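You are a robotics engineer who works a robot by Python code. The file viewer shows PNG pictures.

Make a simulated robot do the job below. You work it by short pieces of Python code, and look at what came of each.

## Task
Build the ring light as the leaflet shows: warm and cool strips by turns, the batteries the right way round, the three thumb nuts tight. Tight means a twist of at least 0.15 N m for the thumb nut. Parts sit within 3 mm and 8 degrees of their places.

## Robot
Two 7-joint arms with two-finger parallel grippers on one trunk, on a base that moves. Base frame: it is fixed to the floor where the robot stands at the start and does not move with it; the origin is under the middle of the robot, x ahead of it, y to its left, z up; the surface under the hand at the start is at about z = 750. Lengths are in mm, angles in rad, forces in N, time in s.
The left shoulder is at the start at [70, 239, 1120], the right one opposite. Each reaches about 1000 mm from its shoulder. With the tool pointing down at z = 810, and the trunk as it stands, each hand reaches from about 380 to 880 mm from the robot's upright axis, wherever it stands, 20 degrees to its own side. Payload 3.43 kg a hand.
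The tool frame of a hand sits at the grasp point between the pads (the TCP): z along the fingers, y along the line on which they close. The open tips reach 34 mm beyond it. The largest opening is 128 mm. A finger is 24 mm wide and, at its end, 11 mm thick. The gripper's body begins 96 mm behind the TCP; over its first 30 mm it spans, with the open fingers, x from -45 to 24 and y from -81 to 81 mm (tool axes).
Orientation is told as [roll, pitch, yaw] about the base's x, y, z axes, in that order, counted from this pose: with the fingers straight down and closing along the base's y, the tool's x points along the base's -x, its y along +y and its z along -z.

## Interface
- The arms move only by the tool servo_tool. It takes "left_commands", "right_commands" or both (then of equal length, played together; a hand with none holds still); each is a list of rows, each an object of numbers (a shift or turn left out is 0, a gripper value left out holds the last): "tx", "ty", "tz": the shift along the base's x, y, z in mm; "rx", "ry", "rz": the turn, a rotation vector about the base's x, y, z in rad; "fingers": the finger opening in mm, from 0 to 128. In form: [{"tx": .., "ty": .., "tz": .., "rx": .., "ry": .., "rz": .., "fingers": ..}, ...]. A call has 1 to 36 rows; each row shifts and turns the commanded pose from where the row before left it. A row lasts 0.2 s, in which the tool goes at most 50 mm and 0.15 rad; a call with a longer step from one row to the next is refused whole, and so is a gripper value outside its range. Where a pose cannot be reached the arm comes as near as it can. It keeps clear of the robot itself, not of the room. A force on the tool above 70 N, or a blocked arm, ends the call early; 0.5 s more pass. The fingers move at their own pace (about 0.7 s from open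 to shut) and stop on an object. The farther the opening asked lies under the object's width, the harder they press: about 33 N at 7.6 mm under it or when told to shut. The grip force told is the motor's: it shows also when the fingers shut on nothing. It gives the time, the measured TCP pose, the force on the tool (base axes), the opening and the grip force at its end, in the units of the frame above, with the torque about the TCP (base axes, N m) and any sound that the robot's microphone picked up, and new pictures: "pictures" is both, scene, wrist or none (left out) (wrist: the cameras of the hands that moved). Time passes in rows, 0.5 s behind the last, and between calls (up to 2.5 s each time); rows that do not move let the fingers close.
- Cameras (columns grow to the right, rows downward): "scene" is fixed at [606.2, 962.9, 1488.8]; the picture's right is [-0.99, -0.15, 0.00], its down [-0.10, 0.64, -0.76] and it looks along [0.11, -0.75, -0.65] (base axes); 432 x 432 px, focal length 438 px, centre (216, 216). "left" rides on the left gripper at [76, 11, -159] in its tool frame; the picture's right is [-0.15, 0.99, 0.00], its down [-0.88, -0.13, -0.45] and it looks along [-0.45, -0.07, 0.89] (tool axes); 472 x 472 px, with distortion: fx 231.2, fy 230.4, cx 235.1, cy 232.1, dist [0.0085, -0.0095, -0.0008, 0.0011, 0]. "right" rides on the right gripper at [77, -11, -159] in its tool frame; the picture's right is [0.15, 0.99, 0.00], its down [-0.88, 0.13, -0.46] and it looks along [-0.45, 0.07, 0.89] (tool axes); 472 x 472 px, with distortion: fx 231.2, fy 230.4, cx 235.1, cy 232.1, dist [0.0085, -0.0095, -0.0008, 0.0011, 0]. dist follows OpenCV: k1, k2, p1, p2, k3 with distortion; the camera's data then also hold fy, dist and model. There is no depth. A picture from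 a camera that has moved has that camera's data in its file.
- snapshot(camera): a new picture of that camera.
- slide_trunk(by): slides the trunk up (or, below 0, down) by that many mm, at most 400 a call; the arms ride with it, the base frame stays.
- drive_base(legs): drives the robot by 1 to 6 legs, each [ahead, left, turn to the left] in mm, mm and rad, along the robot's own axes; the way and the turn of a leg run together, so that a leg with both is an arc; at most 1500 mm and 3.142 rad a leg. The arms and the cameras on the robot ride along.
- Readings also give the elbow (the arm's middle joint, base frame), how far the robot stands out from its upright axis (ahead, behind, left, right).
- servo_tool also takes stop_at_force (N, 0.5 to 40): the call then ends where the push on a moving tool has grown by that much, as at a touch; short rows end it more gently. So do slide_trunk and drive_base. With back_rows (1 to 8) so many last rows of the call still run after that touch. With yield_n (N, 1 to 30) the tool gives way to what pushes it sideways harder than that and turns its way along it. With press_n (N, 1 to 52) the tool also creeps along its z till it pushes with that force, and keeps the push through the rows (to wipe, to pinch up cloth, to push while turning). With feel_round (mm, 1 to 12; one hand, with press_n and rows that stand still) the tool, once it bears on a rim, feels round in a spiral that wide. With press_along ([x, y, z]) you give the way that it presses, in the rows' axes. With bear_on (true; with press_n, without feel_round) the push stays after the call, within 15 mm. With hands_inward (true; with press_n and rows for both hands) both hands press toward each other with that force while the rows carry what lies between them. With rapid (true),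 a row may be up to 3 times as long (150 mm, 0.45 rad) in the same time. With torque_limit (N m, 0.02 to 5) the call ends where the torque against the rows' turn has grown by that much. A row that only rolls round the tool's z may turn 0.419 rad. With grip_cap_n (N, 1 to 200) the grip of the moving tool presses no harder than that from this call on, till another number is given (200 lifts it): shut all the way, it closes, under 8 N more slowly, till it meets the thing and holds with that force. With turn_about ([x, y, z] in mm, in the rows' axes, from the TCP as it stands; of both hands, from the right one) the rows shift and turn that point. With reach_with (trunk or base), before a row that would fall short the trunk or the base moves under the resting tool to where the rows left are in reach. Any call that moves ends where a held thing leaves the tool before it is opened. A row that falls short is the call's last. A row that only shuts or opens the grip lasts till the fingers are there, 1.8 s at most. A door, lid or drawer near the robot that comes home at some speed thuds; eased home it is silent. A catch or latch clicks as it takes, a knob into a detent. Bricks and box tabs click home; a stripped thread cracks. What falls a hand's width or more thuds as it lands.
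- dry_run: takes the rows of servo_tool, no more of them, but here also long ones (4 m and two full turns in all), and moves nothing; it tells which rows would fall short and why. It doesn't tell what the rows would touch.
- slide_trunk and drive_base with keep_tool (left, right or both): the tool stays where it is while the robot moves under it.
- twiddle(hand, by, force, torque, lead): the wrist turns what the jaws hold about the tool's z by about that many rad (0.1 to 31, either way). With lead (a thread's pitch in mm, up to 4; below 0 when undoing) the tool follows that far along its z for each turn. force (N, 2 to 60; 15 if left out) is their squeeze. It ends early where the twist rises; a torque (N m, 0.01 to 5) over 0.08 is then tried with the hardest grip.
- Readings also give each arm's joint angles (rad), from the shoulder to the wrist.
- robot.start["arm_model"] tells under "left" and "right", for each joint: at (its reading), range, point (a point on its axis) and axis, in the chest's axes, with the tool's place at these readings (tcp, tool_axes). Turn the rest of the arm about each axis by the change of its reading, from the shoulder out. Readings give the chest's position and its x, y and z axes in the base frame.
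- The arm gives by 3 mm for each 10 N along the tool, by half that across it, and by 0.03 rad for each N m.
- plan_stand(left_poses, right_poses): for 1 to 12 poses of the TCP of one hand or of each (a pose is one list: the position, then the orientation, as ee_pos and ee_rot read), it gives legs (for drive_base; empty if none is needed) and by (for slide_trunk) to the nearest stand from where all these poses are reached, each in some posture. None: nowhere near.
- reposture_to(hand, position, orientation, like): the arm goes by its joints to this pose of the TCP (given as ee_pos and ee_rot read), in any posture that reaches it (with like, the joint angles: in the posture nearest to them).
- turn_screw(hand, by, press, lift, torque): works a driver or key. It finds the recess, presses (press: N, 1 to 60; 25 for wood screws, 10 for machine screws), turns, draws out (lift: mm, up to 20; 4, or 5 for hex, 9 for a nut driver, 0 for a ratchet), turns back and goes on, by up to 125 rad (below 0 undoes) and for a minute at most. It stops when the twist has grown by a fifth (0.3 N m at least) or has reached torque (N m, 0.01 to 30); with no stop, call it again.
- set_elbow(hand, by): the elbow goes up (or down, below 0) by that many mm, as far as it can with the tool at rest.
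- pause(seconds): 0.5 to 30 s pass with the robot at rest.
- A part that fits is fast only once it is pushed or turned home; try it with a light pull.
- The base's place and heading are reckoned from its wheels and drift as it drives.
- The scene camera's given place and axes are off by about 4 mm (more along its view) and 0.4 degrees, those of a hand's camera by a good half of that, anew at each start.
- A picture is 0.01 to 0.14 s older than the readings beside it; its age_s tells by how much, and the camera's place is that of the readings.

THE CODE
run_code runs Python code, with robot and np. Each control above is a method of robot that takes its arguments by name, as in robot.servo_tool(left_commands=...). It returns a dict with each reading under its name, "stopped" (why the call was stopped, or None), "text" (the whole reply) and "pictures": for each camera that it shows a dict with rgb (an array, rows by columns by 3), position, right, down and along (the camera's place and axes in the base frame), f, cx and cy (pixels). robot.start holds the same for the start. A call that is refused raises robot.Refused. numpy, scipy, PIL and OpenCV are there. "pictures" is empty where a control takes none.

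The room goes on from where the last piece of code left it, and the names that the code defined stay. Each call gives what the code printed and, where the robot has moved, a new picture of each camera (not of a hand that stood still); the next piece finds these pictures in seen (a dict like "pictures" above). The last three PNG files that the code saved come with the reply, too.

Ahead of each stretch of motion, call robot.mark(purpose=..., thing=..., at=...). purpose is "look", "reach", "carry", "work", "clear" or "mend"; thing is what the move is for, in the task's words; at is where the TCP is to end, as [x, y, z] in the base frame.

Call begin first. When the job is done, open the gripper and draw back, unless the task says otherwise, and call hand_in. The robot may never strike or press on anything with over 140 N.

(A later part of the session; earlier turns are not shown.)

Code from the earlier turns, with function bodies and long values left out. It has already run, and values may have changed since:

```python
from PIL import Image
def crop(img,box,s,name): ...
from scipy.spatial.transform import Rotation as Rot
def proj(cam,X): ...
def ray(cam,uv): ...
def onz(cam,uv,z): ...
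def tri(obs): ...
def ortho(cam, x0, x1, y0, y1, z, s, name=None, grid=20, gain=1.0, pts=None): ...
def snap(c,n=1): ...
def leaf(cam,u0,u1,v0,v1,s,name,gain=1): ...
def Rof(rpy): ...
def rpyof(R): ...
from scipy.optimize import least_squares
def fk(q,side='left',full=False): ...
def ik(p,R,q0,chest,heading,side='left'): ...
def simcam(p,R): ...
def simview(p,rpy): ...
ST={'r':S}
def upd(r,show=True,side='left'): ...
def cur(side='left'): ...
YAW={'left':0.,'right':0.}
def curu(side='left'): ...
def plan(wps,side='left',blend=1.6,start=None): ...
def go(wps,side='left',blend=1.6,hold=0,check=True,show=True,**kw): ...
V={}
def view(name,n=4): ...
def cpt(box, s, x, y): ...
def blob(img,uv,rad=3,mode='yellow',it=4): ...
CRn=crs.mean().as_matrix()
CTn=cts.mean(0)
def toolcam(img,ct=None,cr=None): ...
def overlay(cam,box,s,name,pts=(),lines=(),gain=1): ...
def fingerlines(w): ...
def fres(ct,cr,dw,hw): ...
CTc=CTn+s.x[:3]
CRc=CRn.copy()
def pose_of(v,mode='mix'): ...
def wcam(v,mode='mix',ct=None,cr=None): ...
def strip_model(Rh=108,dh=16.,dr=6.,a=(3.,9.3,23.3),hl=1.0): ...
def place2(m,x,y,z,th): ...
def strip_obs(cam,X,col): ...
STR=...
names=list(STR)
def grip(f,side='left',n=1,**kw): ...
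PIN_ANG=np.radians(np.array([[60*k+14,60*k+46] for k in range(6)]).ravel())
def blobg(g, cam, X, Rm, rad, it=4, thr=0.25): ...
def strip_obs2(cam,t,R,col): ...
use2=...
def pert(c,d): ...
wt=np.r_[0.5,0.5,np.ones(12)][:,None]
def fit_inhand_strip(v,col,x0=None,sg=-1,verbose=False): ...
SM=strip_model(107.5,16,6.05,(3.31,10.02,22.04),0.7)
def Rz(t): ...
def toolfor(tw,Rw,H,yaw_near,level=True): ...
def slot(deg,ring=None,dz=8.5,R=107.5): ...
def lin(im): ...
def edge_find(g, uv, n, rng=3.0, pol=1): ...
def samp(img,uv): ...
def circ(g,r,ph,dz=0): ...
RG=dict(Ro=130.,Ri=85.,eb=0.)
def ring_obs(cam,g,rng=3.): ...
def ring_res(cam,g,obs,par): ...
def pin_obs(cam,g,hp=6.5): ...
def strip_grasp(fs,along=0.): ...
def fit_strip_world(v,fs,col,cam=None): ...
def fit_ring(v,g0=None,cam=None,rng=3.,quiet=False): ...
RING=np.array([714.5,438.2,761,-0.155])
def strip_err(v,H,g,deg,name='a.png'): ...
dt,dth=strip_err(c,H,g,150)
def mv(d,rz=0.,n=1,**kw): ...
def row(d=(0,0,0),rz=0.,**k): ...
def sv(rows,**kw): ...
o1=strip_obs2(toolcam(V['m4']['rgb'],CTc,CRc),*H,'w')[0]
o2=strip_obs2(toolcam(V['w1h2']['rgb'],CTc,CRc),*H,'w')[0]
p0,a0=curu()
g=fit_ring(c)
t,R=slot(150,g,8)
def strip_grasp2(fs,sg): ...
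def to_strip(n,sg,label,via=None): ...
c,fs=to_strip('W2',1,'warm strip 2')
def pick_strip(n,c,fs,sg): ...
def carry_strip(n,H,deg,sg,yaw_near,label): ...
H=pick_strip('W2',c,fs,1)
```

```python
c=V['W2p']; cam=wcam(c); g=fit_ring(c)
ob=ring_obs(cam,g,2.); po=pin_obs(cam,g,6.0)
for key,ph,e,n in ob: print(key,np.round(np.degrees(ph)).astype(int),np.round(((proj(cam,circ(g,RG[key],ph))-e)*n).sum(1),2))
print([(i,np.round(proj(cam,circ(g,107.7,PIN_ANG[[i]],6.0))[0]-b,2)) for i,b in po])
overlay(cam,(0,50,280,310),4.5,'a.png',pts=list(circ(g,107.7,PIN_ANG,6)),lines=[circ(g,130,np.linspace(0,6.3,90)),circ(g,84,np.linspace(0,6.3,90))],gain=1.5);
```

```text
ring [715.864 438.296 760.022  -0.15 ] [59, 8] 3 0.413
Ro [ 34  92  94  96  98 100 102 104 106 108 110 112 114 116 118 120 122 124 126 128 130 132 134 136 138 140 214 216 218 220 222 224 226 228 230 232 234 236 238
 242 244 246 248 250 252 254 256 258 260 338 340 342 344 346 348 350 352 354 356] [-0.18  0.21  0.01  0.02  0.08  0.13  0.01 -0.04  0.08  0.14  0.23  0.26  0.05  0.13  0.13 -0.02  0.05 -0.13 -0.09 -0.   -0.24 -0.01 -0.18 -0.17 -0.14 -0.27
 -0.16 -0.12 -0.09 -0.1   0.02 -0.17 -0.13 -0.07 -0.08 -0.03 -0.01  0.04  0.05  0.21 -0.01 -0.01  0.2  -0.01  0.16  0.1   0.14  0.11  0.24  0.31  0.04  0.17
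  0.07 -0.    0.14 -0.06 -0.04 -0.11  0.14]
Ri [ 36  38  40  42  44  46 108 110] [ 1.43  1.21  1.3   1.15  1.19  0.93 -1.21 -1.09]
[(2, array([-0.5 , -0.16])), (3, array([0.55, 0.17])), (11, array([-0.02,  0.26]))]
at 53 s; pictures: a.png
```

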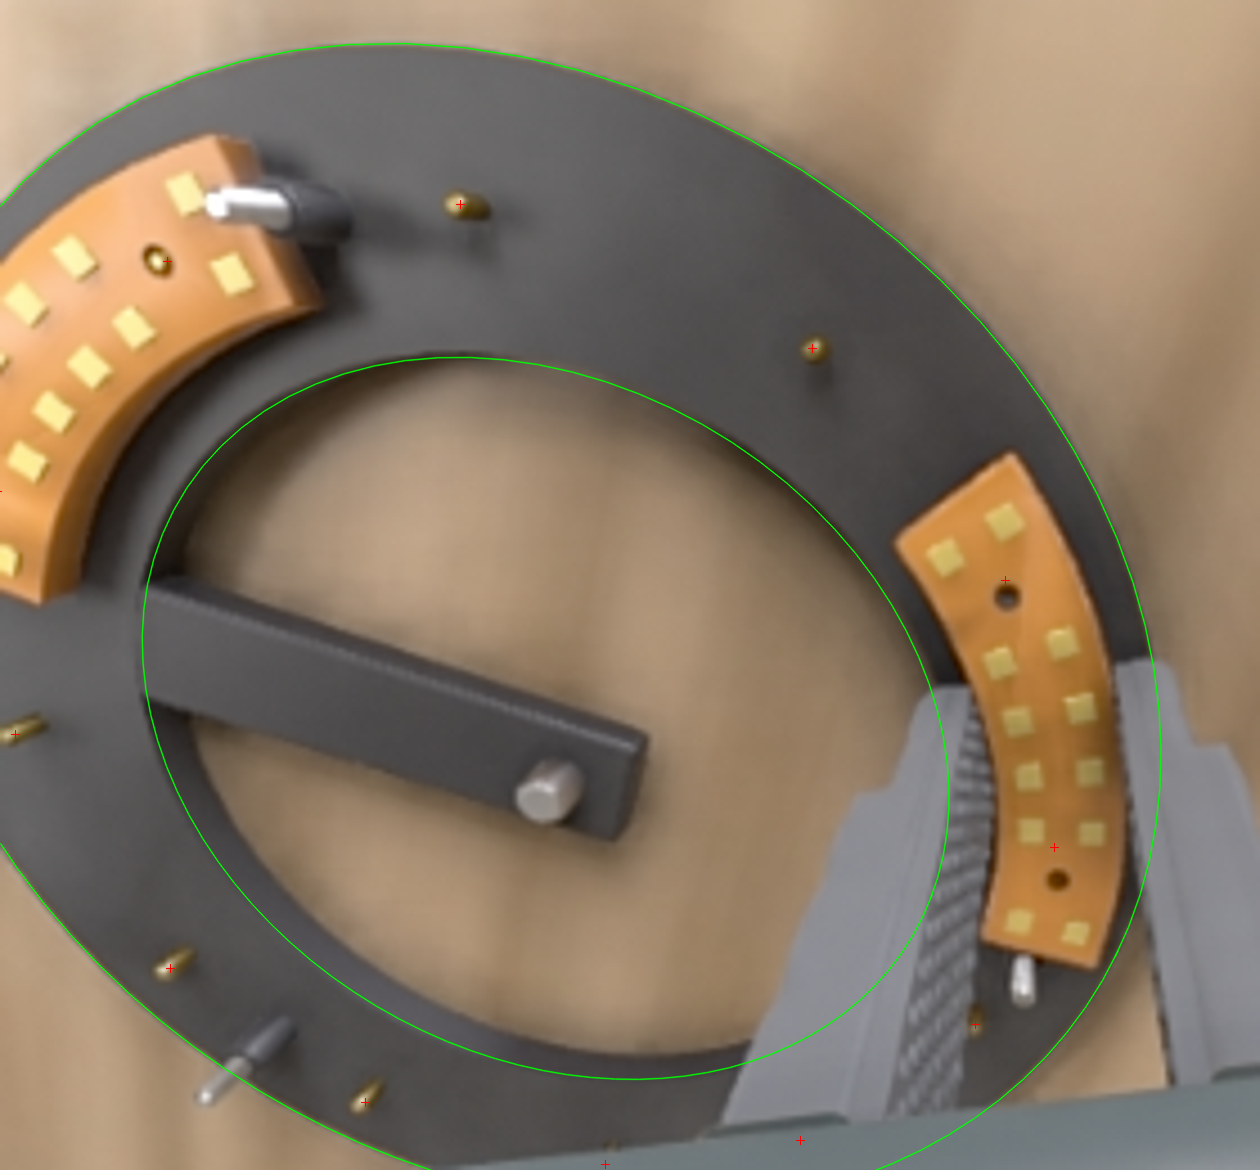

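```python
rviews=['ring0','w1h','m1','m2','m4','w1h2','w1i','W2p']
RG['Ri']=85.3
RO={}
for vn in rviews:
    cam=wcam(V[vn]); g=fit_ring(V[vn],quiet=True); RO[vn]=(ring_obs(cam,g,2.),pin_obs(cam,g,7.5))
suse=use2+[('W2h',n) for n in ['W2','W3','C1','C3']]
SO={}
for vn,sn in suse:
    cam=wcam(V[vn]); x=fit_strip_world(V[vn],STR[sn],sn[0].lower()); ob,ok,ar=strip_obs2(cam,x[:3],Rz(x[3]),sn[0].lower())
    ok&=np.linalg.norm(proj(cam,place2(SM,*x))-ob,axis=1)<0.6; SO[vn,sn]=(ob,ok)
allv=rviews+['w1a','w1b','w1g','W2h']
PO={vn:pose_of(V[vn]) for vn in allv}
def unpack(x):
    ct=CTn+x[:3]; cr=Rot.from_rotvec(x[3:6]).as_matrix()@CRn
    return ct,cr,x[6:10],dict(Ro=x[10],Ri=x[11],eb=x[12],hp=x[13],Rh=x[14]),x[15],x[16:31].reshape(5,3),x[31:33],x[33:].reshape(-1,6)
def res(x):
    ct,cr,g,par,zs,ss,fp,D=unpack(x); out=[]
    cams={}
    for vn,d in zip(allv,D):
        p,R=PO[vn]; p=p+d[:3]; R=Rot.from_rotvec(d[3:]).as_matrix()@R; cams[vn]=toolcam(None,p+R@ct,R@cr)
    for vn in rviews:
        ob,po=RO[vn]; out.append(ring_res(cams[vn],g,ob,par)/0.2)
        out+= [(proj(cams[vn],circ(g,par['Rh'],PIN_ANG[[i]],par['hp']))[0]-b)/0.3 for i,b in po]
    m=SM*par['Rh']/107.5
    for vn,sn in suse:
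        ob,ok=SO[vn,sn]; a=ss[names.index(sn)]
        out.append(((proj(cams[vn],place2(m,a[0],a[1],zs,a[2]))-ob)*wt)[ok].ravel()/0.12)
    out.append(fres(ct,cr,fp[0],fp[1])/0.4); out.append([(fp[0]-1.2)/0.5,(fp[1]-11.5)/0.5,par['eb']/0.2])
    out.append(x[:3]/2.5);out.append(x[3:6]/0.004); out.append((D/np.r_[[0.5]*3,[0.0012]*3]).ravel())
    return np.concatenate(out)
x0=np.r_[CTc-CTn,0,0,0,RING,130,85.3,0,7.5,107.5,761.7,np.concatenate([[STR[n][0],STR[n][1],STR[n][3]] for n in names]),1.2,11.3,np.zeros(6*len(allv))]
sB=least_squares(res,x0,loss='soft_l1',f_scale=1.5,x_scale='jac')
ct,cr,g,par,zs,ss,fp,D=unpack(sB.x); print('rms',np.sqrt((sB.fun**2).mean()).round(2)); print(np.round(sB.x[:6],4),np.round(g,3),par,zs,fp); print(np.round(D,4))
print(np.round(np.sqrt(np.diag(np.linalg.inv(sB.jac.T@sB.jac)))[:16],4))
```

```text
strip [574.39  -71.258 760.396   3.003] 14 0.061
strip [648.356 -94.63  760.71   -0.171] 12 0.05
strip [ 695.12  -105.898  761.222   -0.172] 14 0.052
strip [489.626 -70.587 761.253  -0.169] 13 0.098
strip [ 754.93  -101.242  760.919    2.962] 14 0.072
strip [574.897 -71.903 760.958   3.004] 14 0.06
strip [648.757 -95.443 760.501  -0.172] 13 0.033
strip [ 695.757 -106.844  760.702   -0.172] 14 0.052
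strip [490.104 -71.299 761.268  -0.17 ] 13 0.082
strip [ 755.405 -101.969  760.771    2.962] 14 0.081
strip [648.619 -95.384 760.997  -0.172] 14 0.058
strip [ 695.585 -106.818  761.043   -0.173] 14 0.053
strip [489.864 -71.299 761.361  -0.17 ] 14 0.084
strip [648.466 -94.665 761.743  -0.169] 14 0.1
strip [ 695.483 -105.98   761.794   -0.169] 10 0.073
strip [489.755 -70.805 762.146  -0.169] 14 0.094
strip [ 755.032 -101.106  761.828    2.964] 14 0.065
rms 0.66
[ 1.3589  2.6283  0.8989 -0.0001 -0.0047 -0.    ] [714.833 439.024 762.638  -0.155] {'Ro': np.float64(129.2353210397419), 'Ri': np.float64(85.32533266779757), 'eb': np.float64(0.4780198985224726), 'hp': np.float64(6.4647188997384895), 'Rh': np.float64(107.47285139411449)} 763.1131614401844 [ 1.8361001  11.40011296]
[[-0.0086 -0.8442  1.1778  0.0004 -0.0005  0.0008]
 [-0.3402  1.6877 -1.0573  0.0004  0.001  -0.0017]
 [ 0.168   0.4899  0.0485  0.0011 -0.0001  0.0009]
 [ 0.724  -0.0752 -0.0105  0.0011 -0.0002 -0.0003]
 [ 0.6514 -0.1529 -0.2652  0.0017 -0.0004  0.0002]
 [-0.1977 -0.6862 -0.2203 -0.001   0.0005  0.0003]
 [-0.0878  0.6279 -0.0872 -0.0013  0.0006  0.0007]
 [-0.9143 -0.3085  0.6453 -0.     -0.0006 -0.0014]
 [ 0.2802 -0.0994  0.1443 -0.0003 -0.0002  0.0003]
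 [-0.1394  0.33    0.3038  0.0004 -0.0002  0.0001]
 [-0.0239  0.1472  0.0086  0.0001 -0.0004  0.0004]
 [-0.1025 -0.3928 -0.5283  0.0007 -0.0017 -0.0006]]
[0.3324 0.2499 0.6898 0.0006 0.0008 0.0018 0.2937 0.3259 0.8378 0.0019 0.3786 0.2833 0.1455 0.1756 0.2941 0.886 ]
at 53 s; pictures: none, as the robot has not moved
```

```python
CTc,CRc=ct.copy(),cr.copy(); RG=dict(par); RING=g.copy()
for i,n in enumerate(names): STR[n]=[ss[i,0],ss[i,1],zs,ss[i,2]]
def fit_ring(v,g0=None,cam=None,rng=3.,quiet=False):
    c=wcam(v) if cam is None else cam; g=np.array(RING if g0 is None else g0,float)
    for it in range(3):
        ob=ring_obs(c,g,rng if it==0 else 2.); po=pin_obs(c,g,RG['hp'])
        def res(x):
            cc=pert(c,np.r_[0,0,0,x[4:6],0])
            return np.r_[ring_res(cc,x,ob,RG),np.concatenate([proj(cc,circ(x,107.5,PIN_ANG[[i]],RG['hp']))[0]-b for i,b in po]+[[]])*0.7,(x[3]-RING[3])*0.2/0.002,x[4:6]*0.2/0.0003,(x[2]-RING[2])*0.2/0.8]
        s=least_squares(res,np.r_[g,0,0],loss='soft_l1',f_scale=0.2,x_scale='jac'); g=s.x[:4]
    if not quiet: print('ring',np.round(g,3),[len(o[1]) for o in ob],len(po),np.sqrt((s.fun**2).mean()).round(3))
    return g
for vn in ['m2','m3']: fit_inhand_strip(V[vn],'w',x0=np.array([9.7,-0.3,26,0,0,0.108]))
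for vn in ['w1h2','w1i']:
    c=V[vn]; H=fit_inhand_strip(c,'w',x0=np.array([9.7,-0.3,26,0,0,0.108])); g=fit_ring(c); strip_err(c,H,g,150,None)
for vn in ['w1r','W2p']:
    c=V[vn]; g=fit_ring(c); t,R=slot(150,g,8); fs=fit_strip_world(c,np.r_[t,g[3]+np.radians(150)],'w'); print('off seat',np.round(fs-np.r_[t,g[3]+np.radians(150)],3))
c=V['W2p']; H=fit_inhand_strip(c,'w',sg=1); dt,dth=strip_err(c,H,g,30)
```

```text
in hand [10.6278 -1.3467 25.2912  0.0055  0.0044  0.0811] rms 0.098 14
in hand [10.3869 -0.3826 25.137   0.0019  0.0061  0.1079] rms 0.108 13
in hand [10.4312 -0.492  25.522   0.0014 -0.0006  0.1114] rms 0.051 13
ring [715.089 439.717 762.789  -0.156] [66, 0] 4 0.115
hole->pin [[-0.87, 0.35, -14.23], [-0.65, 0.17, -13.99]] tilt [ 0.001  -0.0061]
move [ -0.73   0.22 -14.13] turn 0.0047
in hand [10.6079 -0.4736 25.1284  0.0048  0.0007  0.1124] rms 0.068 13
ring [714.955 438.379 762.616  -0.156] [48, 0] 2 0.092
hole->pin [[-0.4, 0.02, -0.76], [-0.16, -0.17, -0.5]] tilt [ 0.0039 -0.0089]
move [-0.25 -0.12 -0.66] turn 0.005
ring [715.116 438.947 762.53   -0.155] [50, 0] 3 0.139
strip [631.498 506.724 771.036   2.447] 14 0.075
off seat [ 0.038  0.264  0.507 -0.015]
ring [715.796 439.213 762.065  -0.153] [58, 6] 3 0.117
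strip [631.555 506.937 770.369   2.447] 8 0.088
off seat [-0.409  0.429  0.304 -0.018]
in hand [ 0.6811  0.7503 25.3183  0.0021 -0.0084 -0.004 ] rms 0.064 14
hole->pin [[-0.35, -1.29, -13.44], [-0.33, -1.27, -12.58]] tilt [-0.0076  0.0127]
move [ -0.34  -1.28 -13.02] turn -0.0004
at 53 s; pictures: a.png
```

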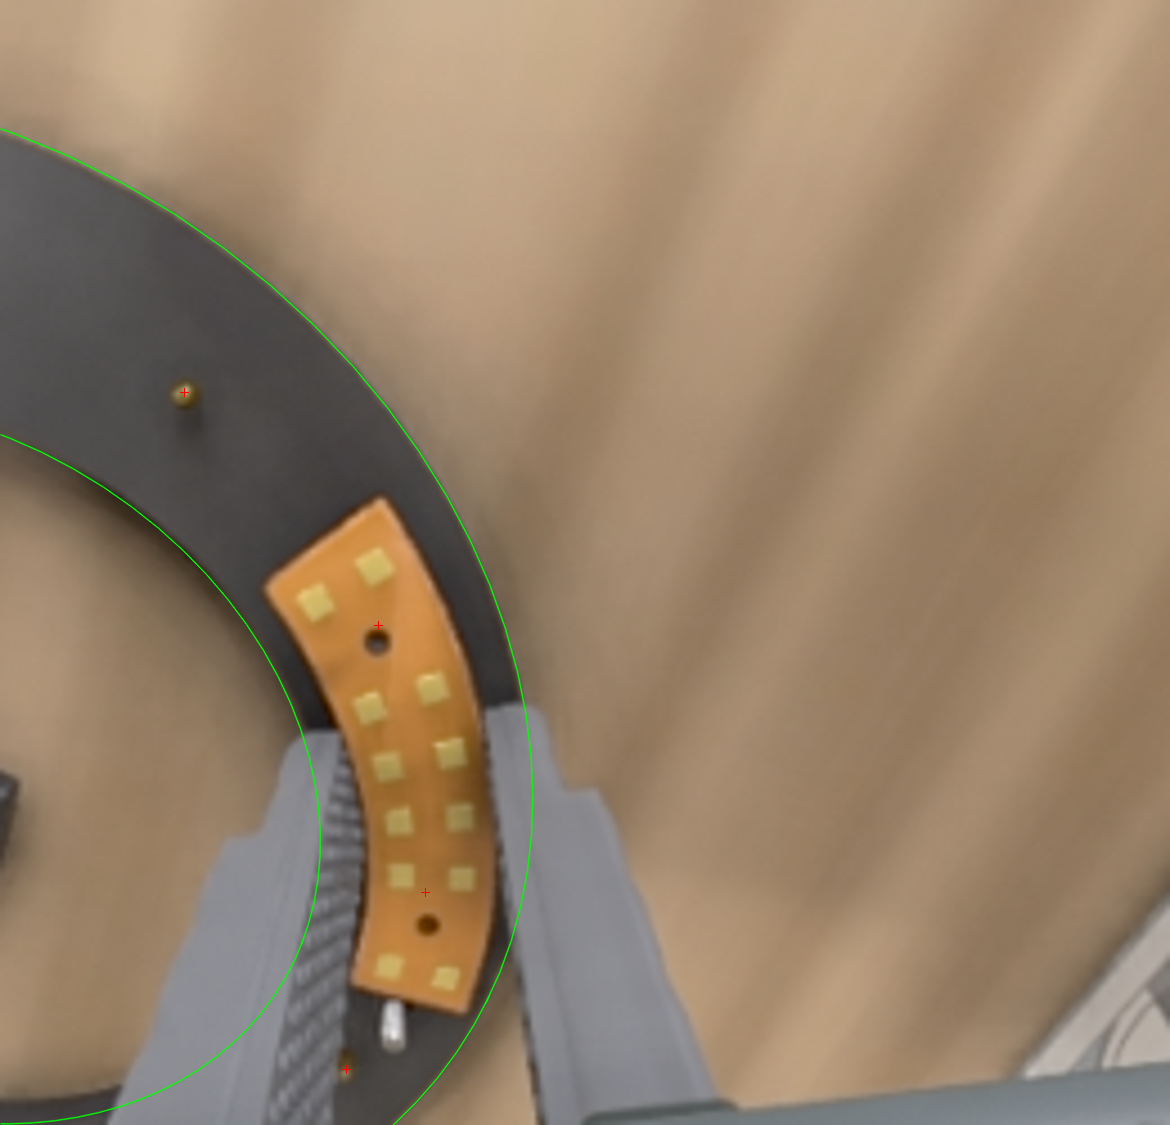

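```python
def insert_strip(n,dt,dth,deg,sg):
    dz=-dt[2]+1.0; k=int(np.ceil((dz-5)/1.5))
    r=sv([row([dt[0]*0.7,dt[1]*0.7,-2.5],dth*0.7),row([dt[0]*0.3,dt[1]*0.3,-2.5],dth*0.3)]+[row([0,0,-(dz-5)/k])]*k,stop_at_force=6)
    c=view(n+'i',4); H=fit_inhand_strip(c,n[0].lower(),sg=sg); g=fit_ring(c); e=strip_err(c,H,g,deg,None)
    crop(c['rgb'],(185,130,285,280),5,'b.png'); return e
e=insert_strip('W2',dt,dth,30,1)
```

```text
t 55.3 stop None pos [814.7, 477.0, 796.2] rot [0.008, -0.002, -1.205] F [-0.2, 3.0, 1.2] M [0.13, 0.01, 0.01] w 25.8 gf 9.7
   q [1.388, 0.97, -1.473, 1.009, 1.511, -1.459, -0.997] chest [50.2, 5.9, 1116.6] base [47.1, 7.1, -0.172]
    left joints allow a turn about the tool's z of : [1.92, -4.014]
in hand [ 0.6619  0.752  25.3312  0.0004 -0.0061 -0.0042] rms 0.073 14
ring [714.982 439.881 762.281  -0.154] [52, 4] 3 0.099
hole->pin [[-0.18, 0.87, -1.31], [-0.09, 0.9, -0.73]] tilt [-0.0097  0.0068]
move [-0.13  0.88 -1.05] turn -0.0016
at 55 s; pictures: scene, left, b.png
```

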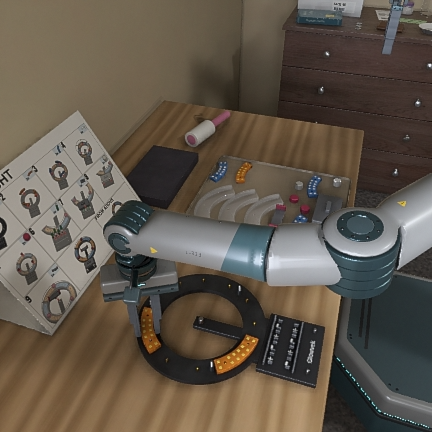

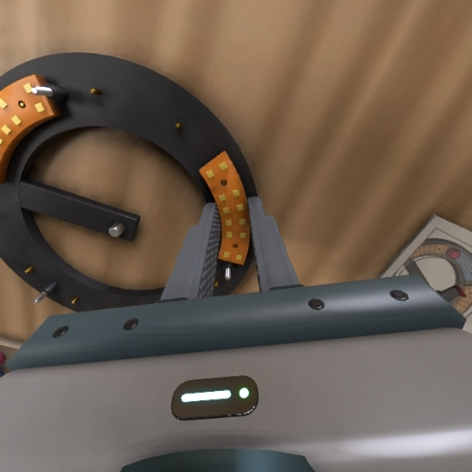

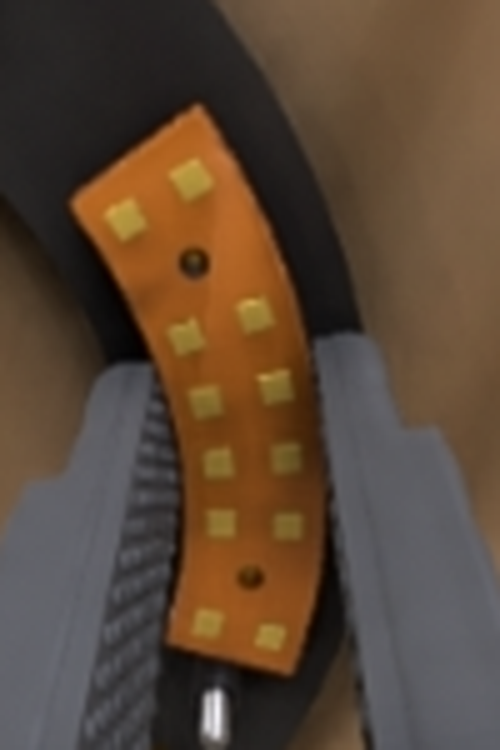

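```python
def release_strip(n,deg,label):
    p0,a0=curu(); robot.mark(purpose='clear',thing=label,at=[float(p0[0]),float(p0[1]),838])
    r=sv([dict(fingers=34.)])
    c=view(n+'r',4); g=fit_ring(c); t,R=slot(deg,g,8); ref=np.r_[t,g[3]+np.radians(deg)]; fs=fit_strip_world(c,ref,n[0].lower()); print('off seat',np.round(fs-ref,3)); return fs-ref
def pick_strip(n,c,fs,sg):
    pt,Rt=pose_of(c); g,yw=strip_grasp2(fs,sg); a=rpyof(Rt); dy=(yw-a[2]+np.pi)%(2*np.pi)-np.pi
    d=np.r_[g,fs[2]+25.0]-pt; print('descend',np.round(d,2),round(dy,4)); assert np.linalg.norm(d[:2])<6 and -30<d[2]<-12
    r=sv([row([d[0]*0.6,d[1]*0.6,d[2]*0.3],dy*0.6),row([d[0]*0.4,d[1]*0.4,d[2]*0.35],dy*0.4),row([0,0,d[2]*0.25]),row([0,0,d[2]*0.1]),row(),row(fingers=0.),row(),row()],grip_cap_n=12)
    c=view(n+'g',4); return fit_inhand_strip(c,n[0].lower(),x0=np.array([0,0,25.3,0,0,0.]),sg=sg)
release_strip('W2',30,'warm strip 2')
c,fs=to_strip('W3',1,'warm strip 3')
H=pick_strip('W3',c,fs,1)
if 23<ST['r']['left_grip_width']<26.5 and H[0][2]<26.2:
    e=carry_strip('W3',H,270,1,-3.3,'warm strip 3')
```

```text
t 55.6 stop None pos [814.5, 476.2, 795.5] rot [0.005, -0.002, -1.205] F [-0.1, 2.2, 1.4] M [0.08, 0.06, -0.03] w 34.0 gf 0.0
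   q [1.388, 0.967, -1.475, 1.007, 1.51, -1.461, -0.995] chest [50.2, 5.6, 1116.6] base [47.0, 7.1, -0.172]
    left_mean force : [-0.42, 1.94, 1.78]
    right_mean force : [0.32, 0.49, -0.04]
    left joints allow a turn about the tool's z of : [1.92, -4.014]
ring [714.949 439.74  762.451  -0.154] [56, 4] 4 0.163
strip [815.322 477.784 770.911   0.372] 14 0.067
off seat [ 0.124 -0.77   0.46   0.002]
t 60.9 stop None pos [694.6, -104.7, 809.5] rot [-0.003, -0.003, -1.737] F [-0.9, 0.0, -0.5] M [-0.01, -0.01, 0.01] w 34.0 gf 0.1
   q [1.442, 0.218, -1.552, 1.384, 1.449, -1.532, -0.398] chest [50.2, 3.7, 1118.2] base [47.1, 7.1, -0.172]
    left joints allow a turn about the tool's z of : [2.443, -3.491]
   rows 21 err [-0.45  0.88 -0.5 ] [-0.003  -0.003   0.0038]
strip [ 694.819 -105.855  762.418   -0.17 ] 14 0.105
descend [ -0.39  -0.09 -22.44] -0.0044
t 63.4 stop None pos [694.0, -104.8, 788.4] rot [-0.005, 0.0, -1.746] F [0.4, 0.9, 3.2] M [0.0, -0.01, 0.01] w 25.9 gf 9.9
   q [1.412, 0.209, -1.564, 1.365, 1.422, -1.511, -0.414] chest [50.0, 3.9, 1118.2] base [47.1, 7.1, -0.172]
    left_mean force : [0.41, 0.28, 1.23]
    right_mean force : [-0.07, -0.28, 0.18]
    left joints allow a turn about the tool's z of : [2.443, -3.491]
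in hand [-0.1565  0.6069 25.3757  0.0021 -0.0016  0.0009] rms 0.101 14
[698.48215483 333.38908175 796.01396574] [ 0.          0.         -3.29572361]
t 65.5 stop stopped in row 9 (left hand): the held thing left the tool; the commanded pose is now the measured one pos [696.8, -4.2, 855.7] rot [-0.002, -0.003, -2.052] F [0.1, -0.6, -0.2] M [0.03, 0.03, 0.05] w 5.6 gf 0.1
   q [1.492, 0.45, -1.513, 1.597, 1.499, -1.59, -0.735] chest [51.1, 2.0, 1117.6] base [47.0, 7.1, -0.172]
    left joints allow a turn about the tool's z of : [2.269, -3.665]
    stopped in row 9 (left hand) : the held thing left the tool; the commanded pose is now the measured one
   rows 21 err [  -1.68 -337.59   46.69] [-0.002  -0.003   1.2437]
at 65 s; pictures: scene, right, left
```

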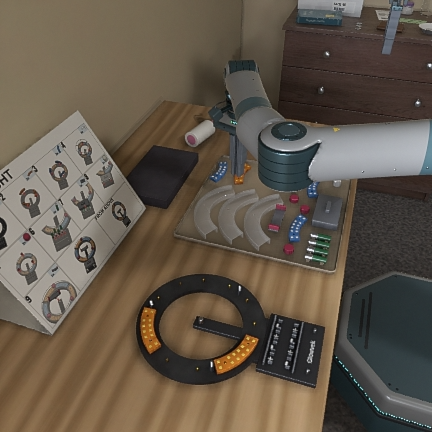

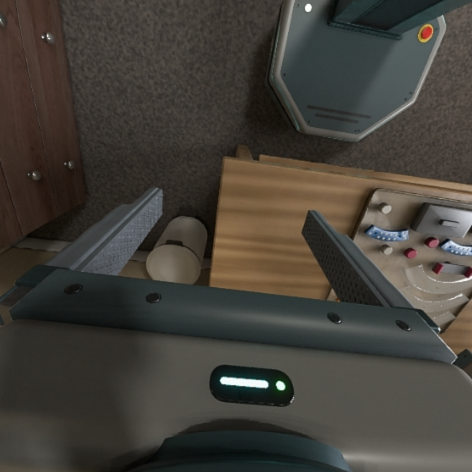

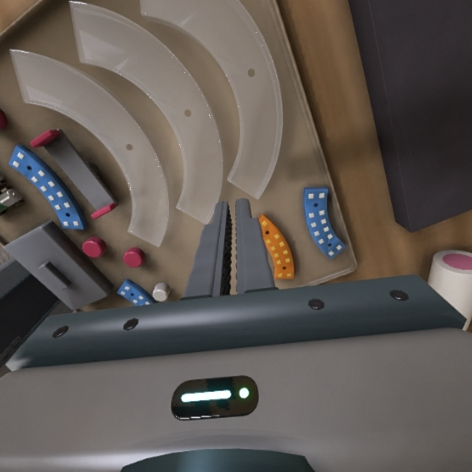

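```python
c=view('W3f',4)
ortho(wcam(c),600,790,-190,40,763,4.5,'a.png',20)
crop(snap('scene',3)['rgb'],(200,150,280,210),12,'b.png')
```

```text
at 65 s; pictures: a.png, b.png
```

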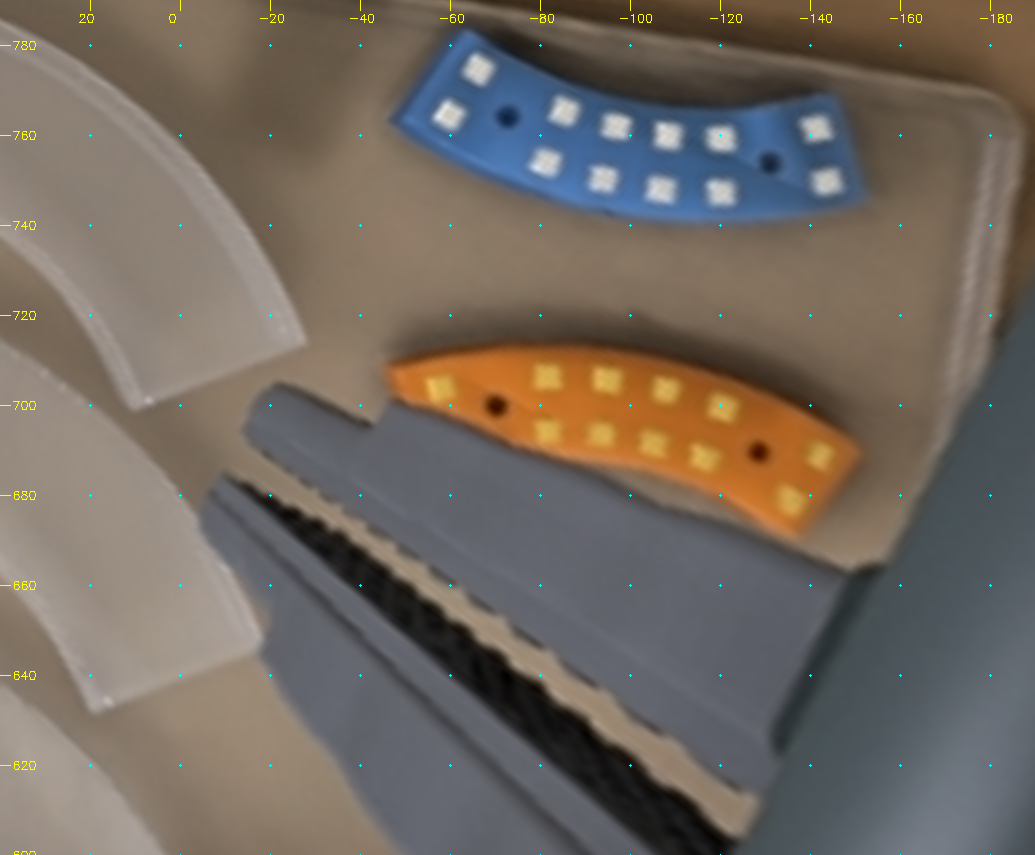

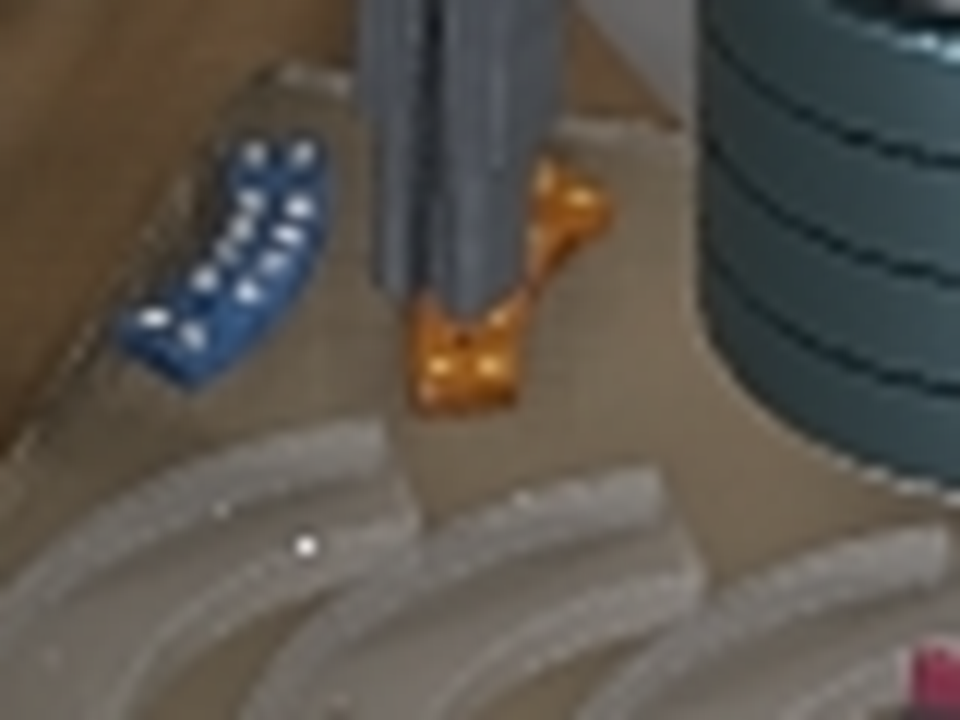

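```python
STR['W3']=list(fit_strip_world(V['W3f'],[699,-100,763,-0.175],'w'))
AL=0.11
def strip_grasp2(fs,sg):
    th=fs[3]-sg*AL; cen=np.array(fs[:2])-107.5*np.array([np.cos(fs[3]),np.sin(fs[3])])
    return cen+106.7*np.array([np.cos(th),np.sin(th)]),(th-1.5*np.pi if sg<0 else th-0.5*np.pi)
X0=lambda sg: np.array([11.6,sg*0.2,25.3,0,0,-sg*AL])
def pick_strip(n,c,fs,sg):
    pt,Rt=pose_of(c); g,yw=strip_grasp2(fs,sg); a=rpyof(Rt); dy=(yw-a[2]+np.pi)%(2*np.pi)-np.pi
    d=np.r_[g,fs[2]+25.0]-pt; print('descend',np.round(d,2),round(dy,4)); assert np.linalg.norm(d[:2])<6 and -30<d[2]<-12
    r=sv([row([d[0]*0.6,d[1]*0.6,d[2]*0.3],dy*0.6),row([d[0]*0.4,d[1]*0.4,d[2]*0.35],dy*0.4),row([0,0,d[2]*0.25]),row([0,0,d[2]*0.1]),row(),row(fingers=0.),row(),row()],grip_cap_n=12)
    c=view(n+'g',4); return fit_inhand_strip(c,n[0].lower(),x0=X0(sg),sg=sg)
def carry_strip(n,H,deg,sg,yaw_near,label,zc=840):
    p,a=toolfor(*slot(deg,dz=8),H,yaw_near); p0,a0=curu(); print(p,a)
    robot.mark(purpose='carry',thing=label,at=[float(x) for x in p])
    d=p-p0; d[2]=0; d/=np.linalg.norm(d)
    r=go([dict(p=p0+[0,0,32],v=16),dict(p=np.r_[(p0+15*d)[:2],zc],v=25),dict(p=np.r_[(p-15*d)[:2],max(zc,842)],a=a,v=38,w=0.12),dict(p=p+[0,0,38],v=20),dict(p=p+[0,0,13],v=12)],blend=2.0,hold=1)
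    if r['stopped']: return None
    c=view(n+'p',6); H=fit_inhand_strip(c,n[0].lower(),x0=X0(sg),sg=sg); g=fit_ring(c)
    return strip_err(c,H,g,deg)
def insert_strip(n,dt,dth,deg,sg):
    dz=-dt[2]+1.0; k=int(np.ceil((dz-5)/1.5))
    r=sv([row([dt[0]*0.7,dt[1]*0.7,-2.5],dth*0.7),row([dt[0]*0.3,dt[1]*0.3,-2.5],dth*0.3)]+[row([0,0,-(dz-5)/k])]*k,stop_at_force=6)
    c=view(n+'i',4); H=fit_inhand_strip(c,n[0].lower(),x0=X0(sg),sg=sg); g=fit_ring(c); e=strip_err(c,H,g,deg,None)
    crop(c['rgb'],(185,120,285,270),5,'b.png'); return e
g,yw=strip_grasp2(STR['W3'],1); YAW['left']=-2.05
robot.mark(purpose='mend',thing='fallen warm strip 3',at=[float(g[0]),float(g[1]),788])
r=go([dict(p=np.r_[g,832],a=[0,0,yw],f=34,v=30),dict(p=np.r_[g,810],v=20)],hold=1)
c=view('W3h2',6); fs=fit_strip_world(c,STR['W3'],'w')
H=pick_strip('W3',c,fs,1)
```

```text
strip [698.825 -99.845 763.188  -0.17 ] 12 0.171
t 67.4 stop None pos [695.3, -111.1, 809.9] rot [0.004, -0.003, -1.849] F [1.0, -0.3, -0.3] M [0.0, 0.0, -0.02] w 33.7 gf 0.1
   q [1.442, 0.204, -1.557, 1.374, 1.442, -1.527, -0.506] chest [51.3, 2.9, 1118.9] base [47.1, 7.1, -0.172]
    left joints allow a turn about the tool's z of : [2.443, -3.491]
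   rows 8 err [-0.12  0.05 -0.1 ] [ 0.004  -0.003   0.0015]
strip [698.516 -99.957 762.941  -0.174] 14 0.096
descend [ -0.6    0.18 -21.68] -0.0066
t 69.7 stop None pos [694.3, -112.1, 789.5] rot [0.001, 0.002, -1.855] F [-0.2, 0.7, -0.2] M [-0.05, -0.01, 0.01] w 24.5 gf 9.7
   q [1.414, 0.199, -1.567, 1.358, 1.422, -1.51, -0.52] chest [51.3, 2.8, 1118.9] base [47.1, 7.1, -0.172]
    left_mean force : [0.2, -0.26, 0.22]
    right_mean force : [0.25, -0.08, 0.05]
    left joints allow a turn about the tool's z of : [2.443, -3.665]
in hand [12.0208  0.0495 26.8199  0.0164 -0.0011 -0.1186] rms 0.141 14
at 70 s; pictures: scene, left
```

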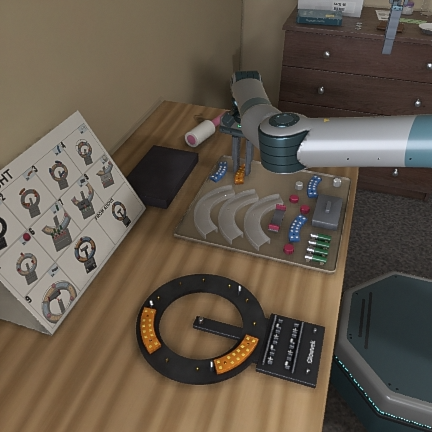

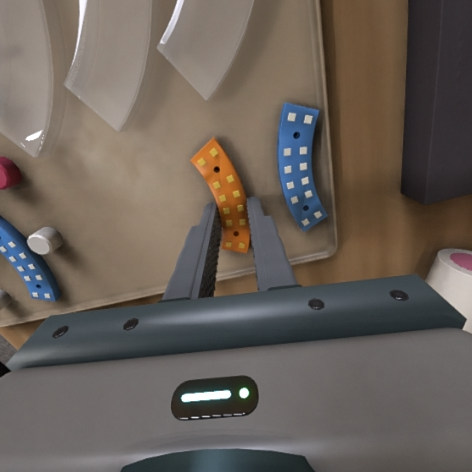

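```python
r=sv([row(fingers=29.),row([0,0,-1.4]),row([0,0,-1.0]),row(),row(fingers=0.),row(),row()],grip_cap_n=12)
c=view('W3g2',4); H=fit_inhand_strip(c,'w',x0=X0(1),sg=1)
if 23<ST['r']['left_grip_width']<25.3 and H[0][2]<26.0:
    e=carry_strip('W3',H,270,1,-3.4,'warm strip 3')
```

```text
t 72.1 stop None pos [695.4, -111.1, 787.3] rot [-0.001, 0.0, -1.858] F [-1.2, 0.9, 2.7] M [-0.02, -0.01, -0.01] w 24.5 gf 9.6
   q [1.41, 0.197, -1.566, 1.349, 1.422, -1.51, -0.529] chest [50.8, 2.9, 1118.9] base [47.0, 7.1, -0.172]
    left_mean force : [-0.9, 0.25, 2.44]
    right_mean force : [0.14, -0.27, -0.05]
    left joints allow a turn about the tool's z of : [2.443, -3.665]
in hand [11.9262  0.0486 25.3104  0.0126  0.0023 -0.1196] rms 0.198 14
[686.76828648 336.0947269  795.94870963] [ 0.          0.         -3.41624518]
t 77.2 stop None pos [686.0, 336.6, 808.4] rot [0.005, -0.004, 2.877] F [-0.4, -0.6, -0.2] M [-0.04, 0.01, -0.03] w 24.5 gf 9.8
   q [1.421, 1.121, -1.559, 1.759, 1.487, -1.459, -2.594] chest [50.5, 6.4, 1117.1] base [47.1, 7.1, -0.172]
    left joints allow a turn about the tool's z of : [0.349, -5.585]
   rows 22 err [-0.77  0.51 -0.55] [ 0.005  -0.004   0.0101]
in hand [11.7973  0.095  24.7748  0.0045  0.0041 -0.1179] rms 0.173 12
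ring [714.221 438.291 762.674  -0.154] [39, 32] 4 0.14
hole->pin [[1.02, -0.99, -12.63], [0.96, -1.39, -12.67]] tilt [-0.0007  0.0005]
move [  0.98  -1.11 -12.65] turn -0.0068
at 77 s; pictures: scene, left, a.png
```

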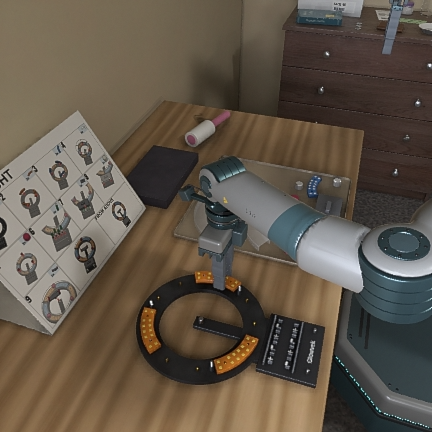

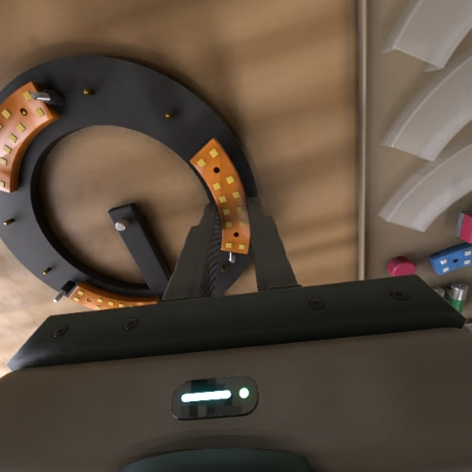

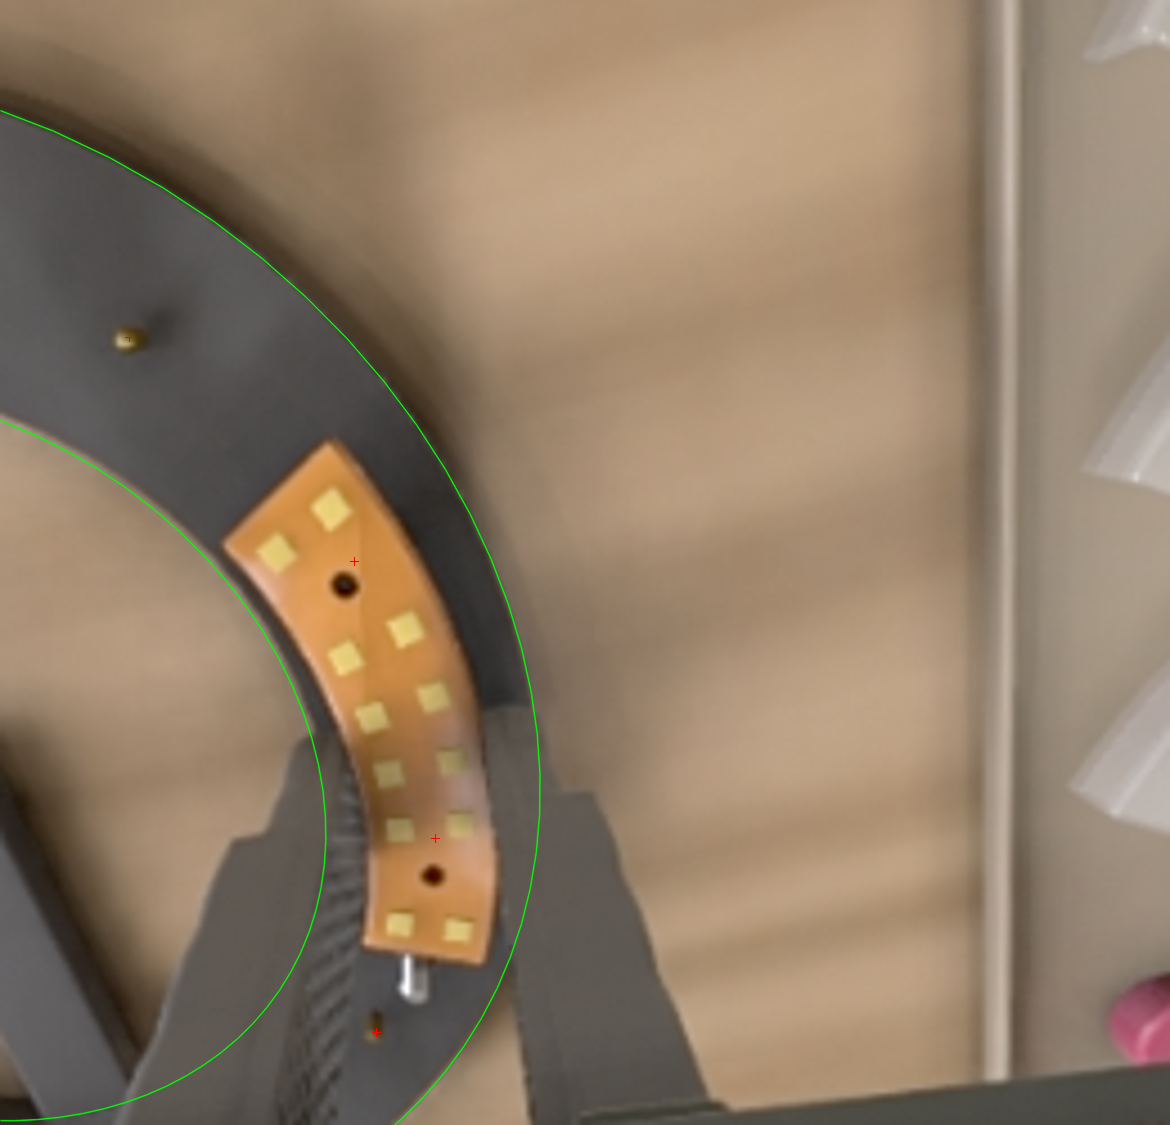

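```python
e=insert_strip('W3',e[0],e[1],270,1)
```

```text
t 79.2 stop None pos [687.1, 335.7, 795.9] rot [0.002, -0.002, 2.872] F [-1.6, 3.4, 2.6] M [0.15, -0.04, 0.03] w 24.5 gf 9.9
   q [1.419, 1.112, -1.59, 1.751, 1.477, -1.428, -2.595] chest [49.3, 5.5, 1117.3] base [47.0, 7.1, -0.172]
    left joints allow a turn about the tool's z of : [0.349, -5.585]
in hand [11.8225  0.0813 24.7227  0.0034  0.0048 -0.1187] rms 0.176 12
ring [714.579 438.128 762.475  -0.154] [29, 39] 4 0.161
hole->pin [[0.04, 0.49, -0.69], [0.01, 0.35, -0.87]] tilt [-0.0032 -0.0014]
move [ 0.02  0.45 -0.77] turn -0.0024
at 79 s; pictures: scene, left, b.png
```

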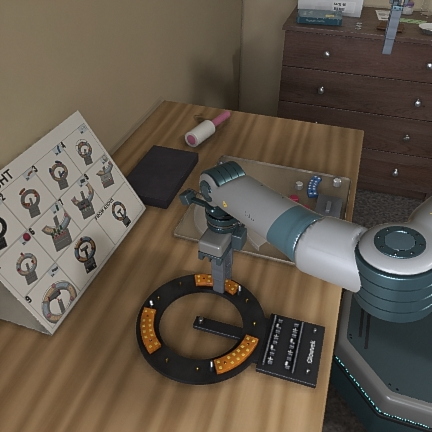

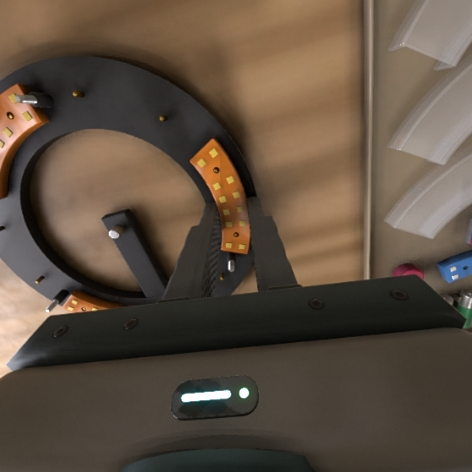

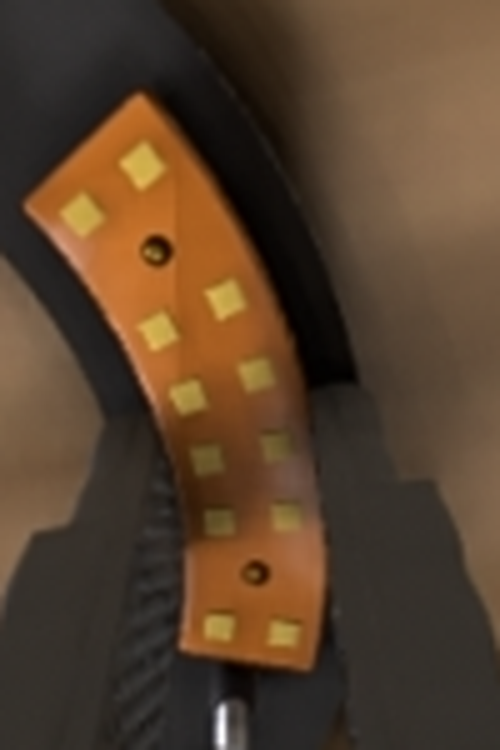

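```python
release_strip('W3',270,'warm strip 3')
ims=[ortho(wcam(V[n]),725,805,-190,-30,760,7,None,10,gain=1.4) for n in ['W3g2','w1b']]
Image.fromarray(np.vstack(ims)).save('a.png')
ims=[ortho(wcam(V[n]),460,620,20,240,763,4,None,20,gain=1.3) for n in ['W3f','ring0']]
Image.fromarray(np.vstack(ims)).save('b.png')
crop(V['W3g2']['rgb'],(265,80,365,290),5,'c.png')
```

```text
t 80.7 stop None pos [686.9, 335.3, 796.2] rot [0.0, -0.002, 2.872] F [-0.5, 0.3, 0.6] M [-0.02, -0.01, 0.0] w 34.2 gf 0.0
   q [1.419, 1.112, -1.59, 1.752, 1.475, -1.429, -2.592] chest [49.8, 5.2, 1117.2] base [47.1, 7.1, -0.172]
    left_mean force : [-0.23, 0.84, -0.04]
    right_mean force : [0.43, 0.2, 0.17]
    left joints allow a turn about the tool's z of : [0.349, -5.585]
ring [714.026 438.897 762.53   -0.153] [27, 39] 4 0.146
strip [697.483 332.251 771.07    4.562] 14 0.206
off seat [-0.133 -0.405  0.54   0.003]
at 81 s; pictures: scene, left, a.png, b.png, c.png
```

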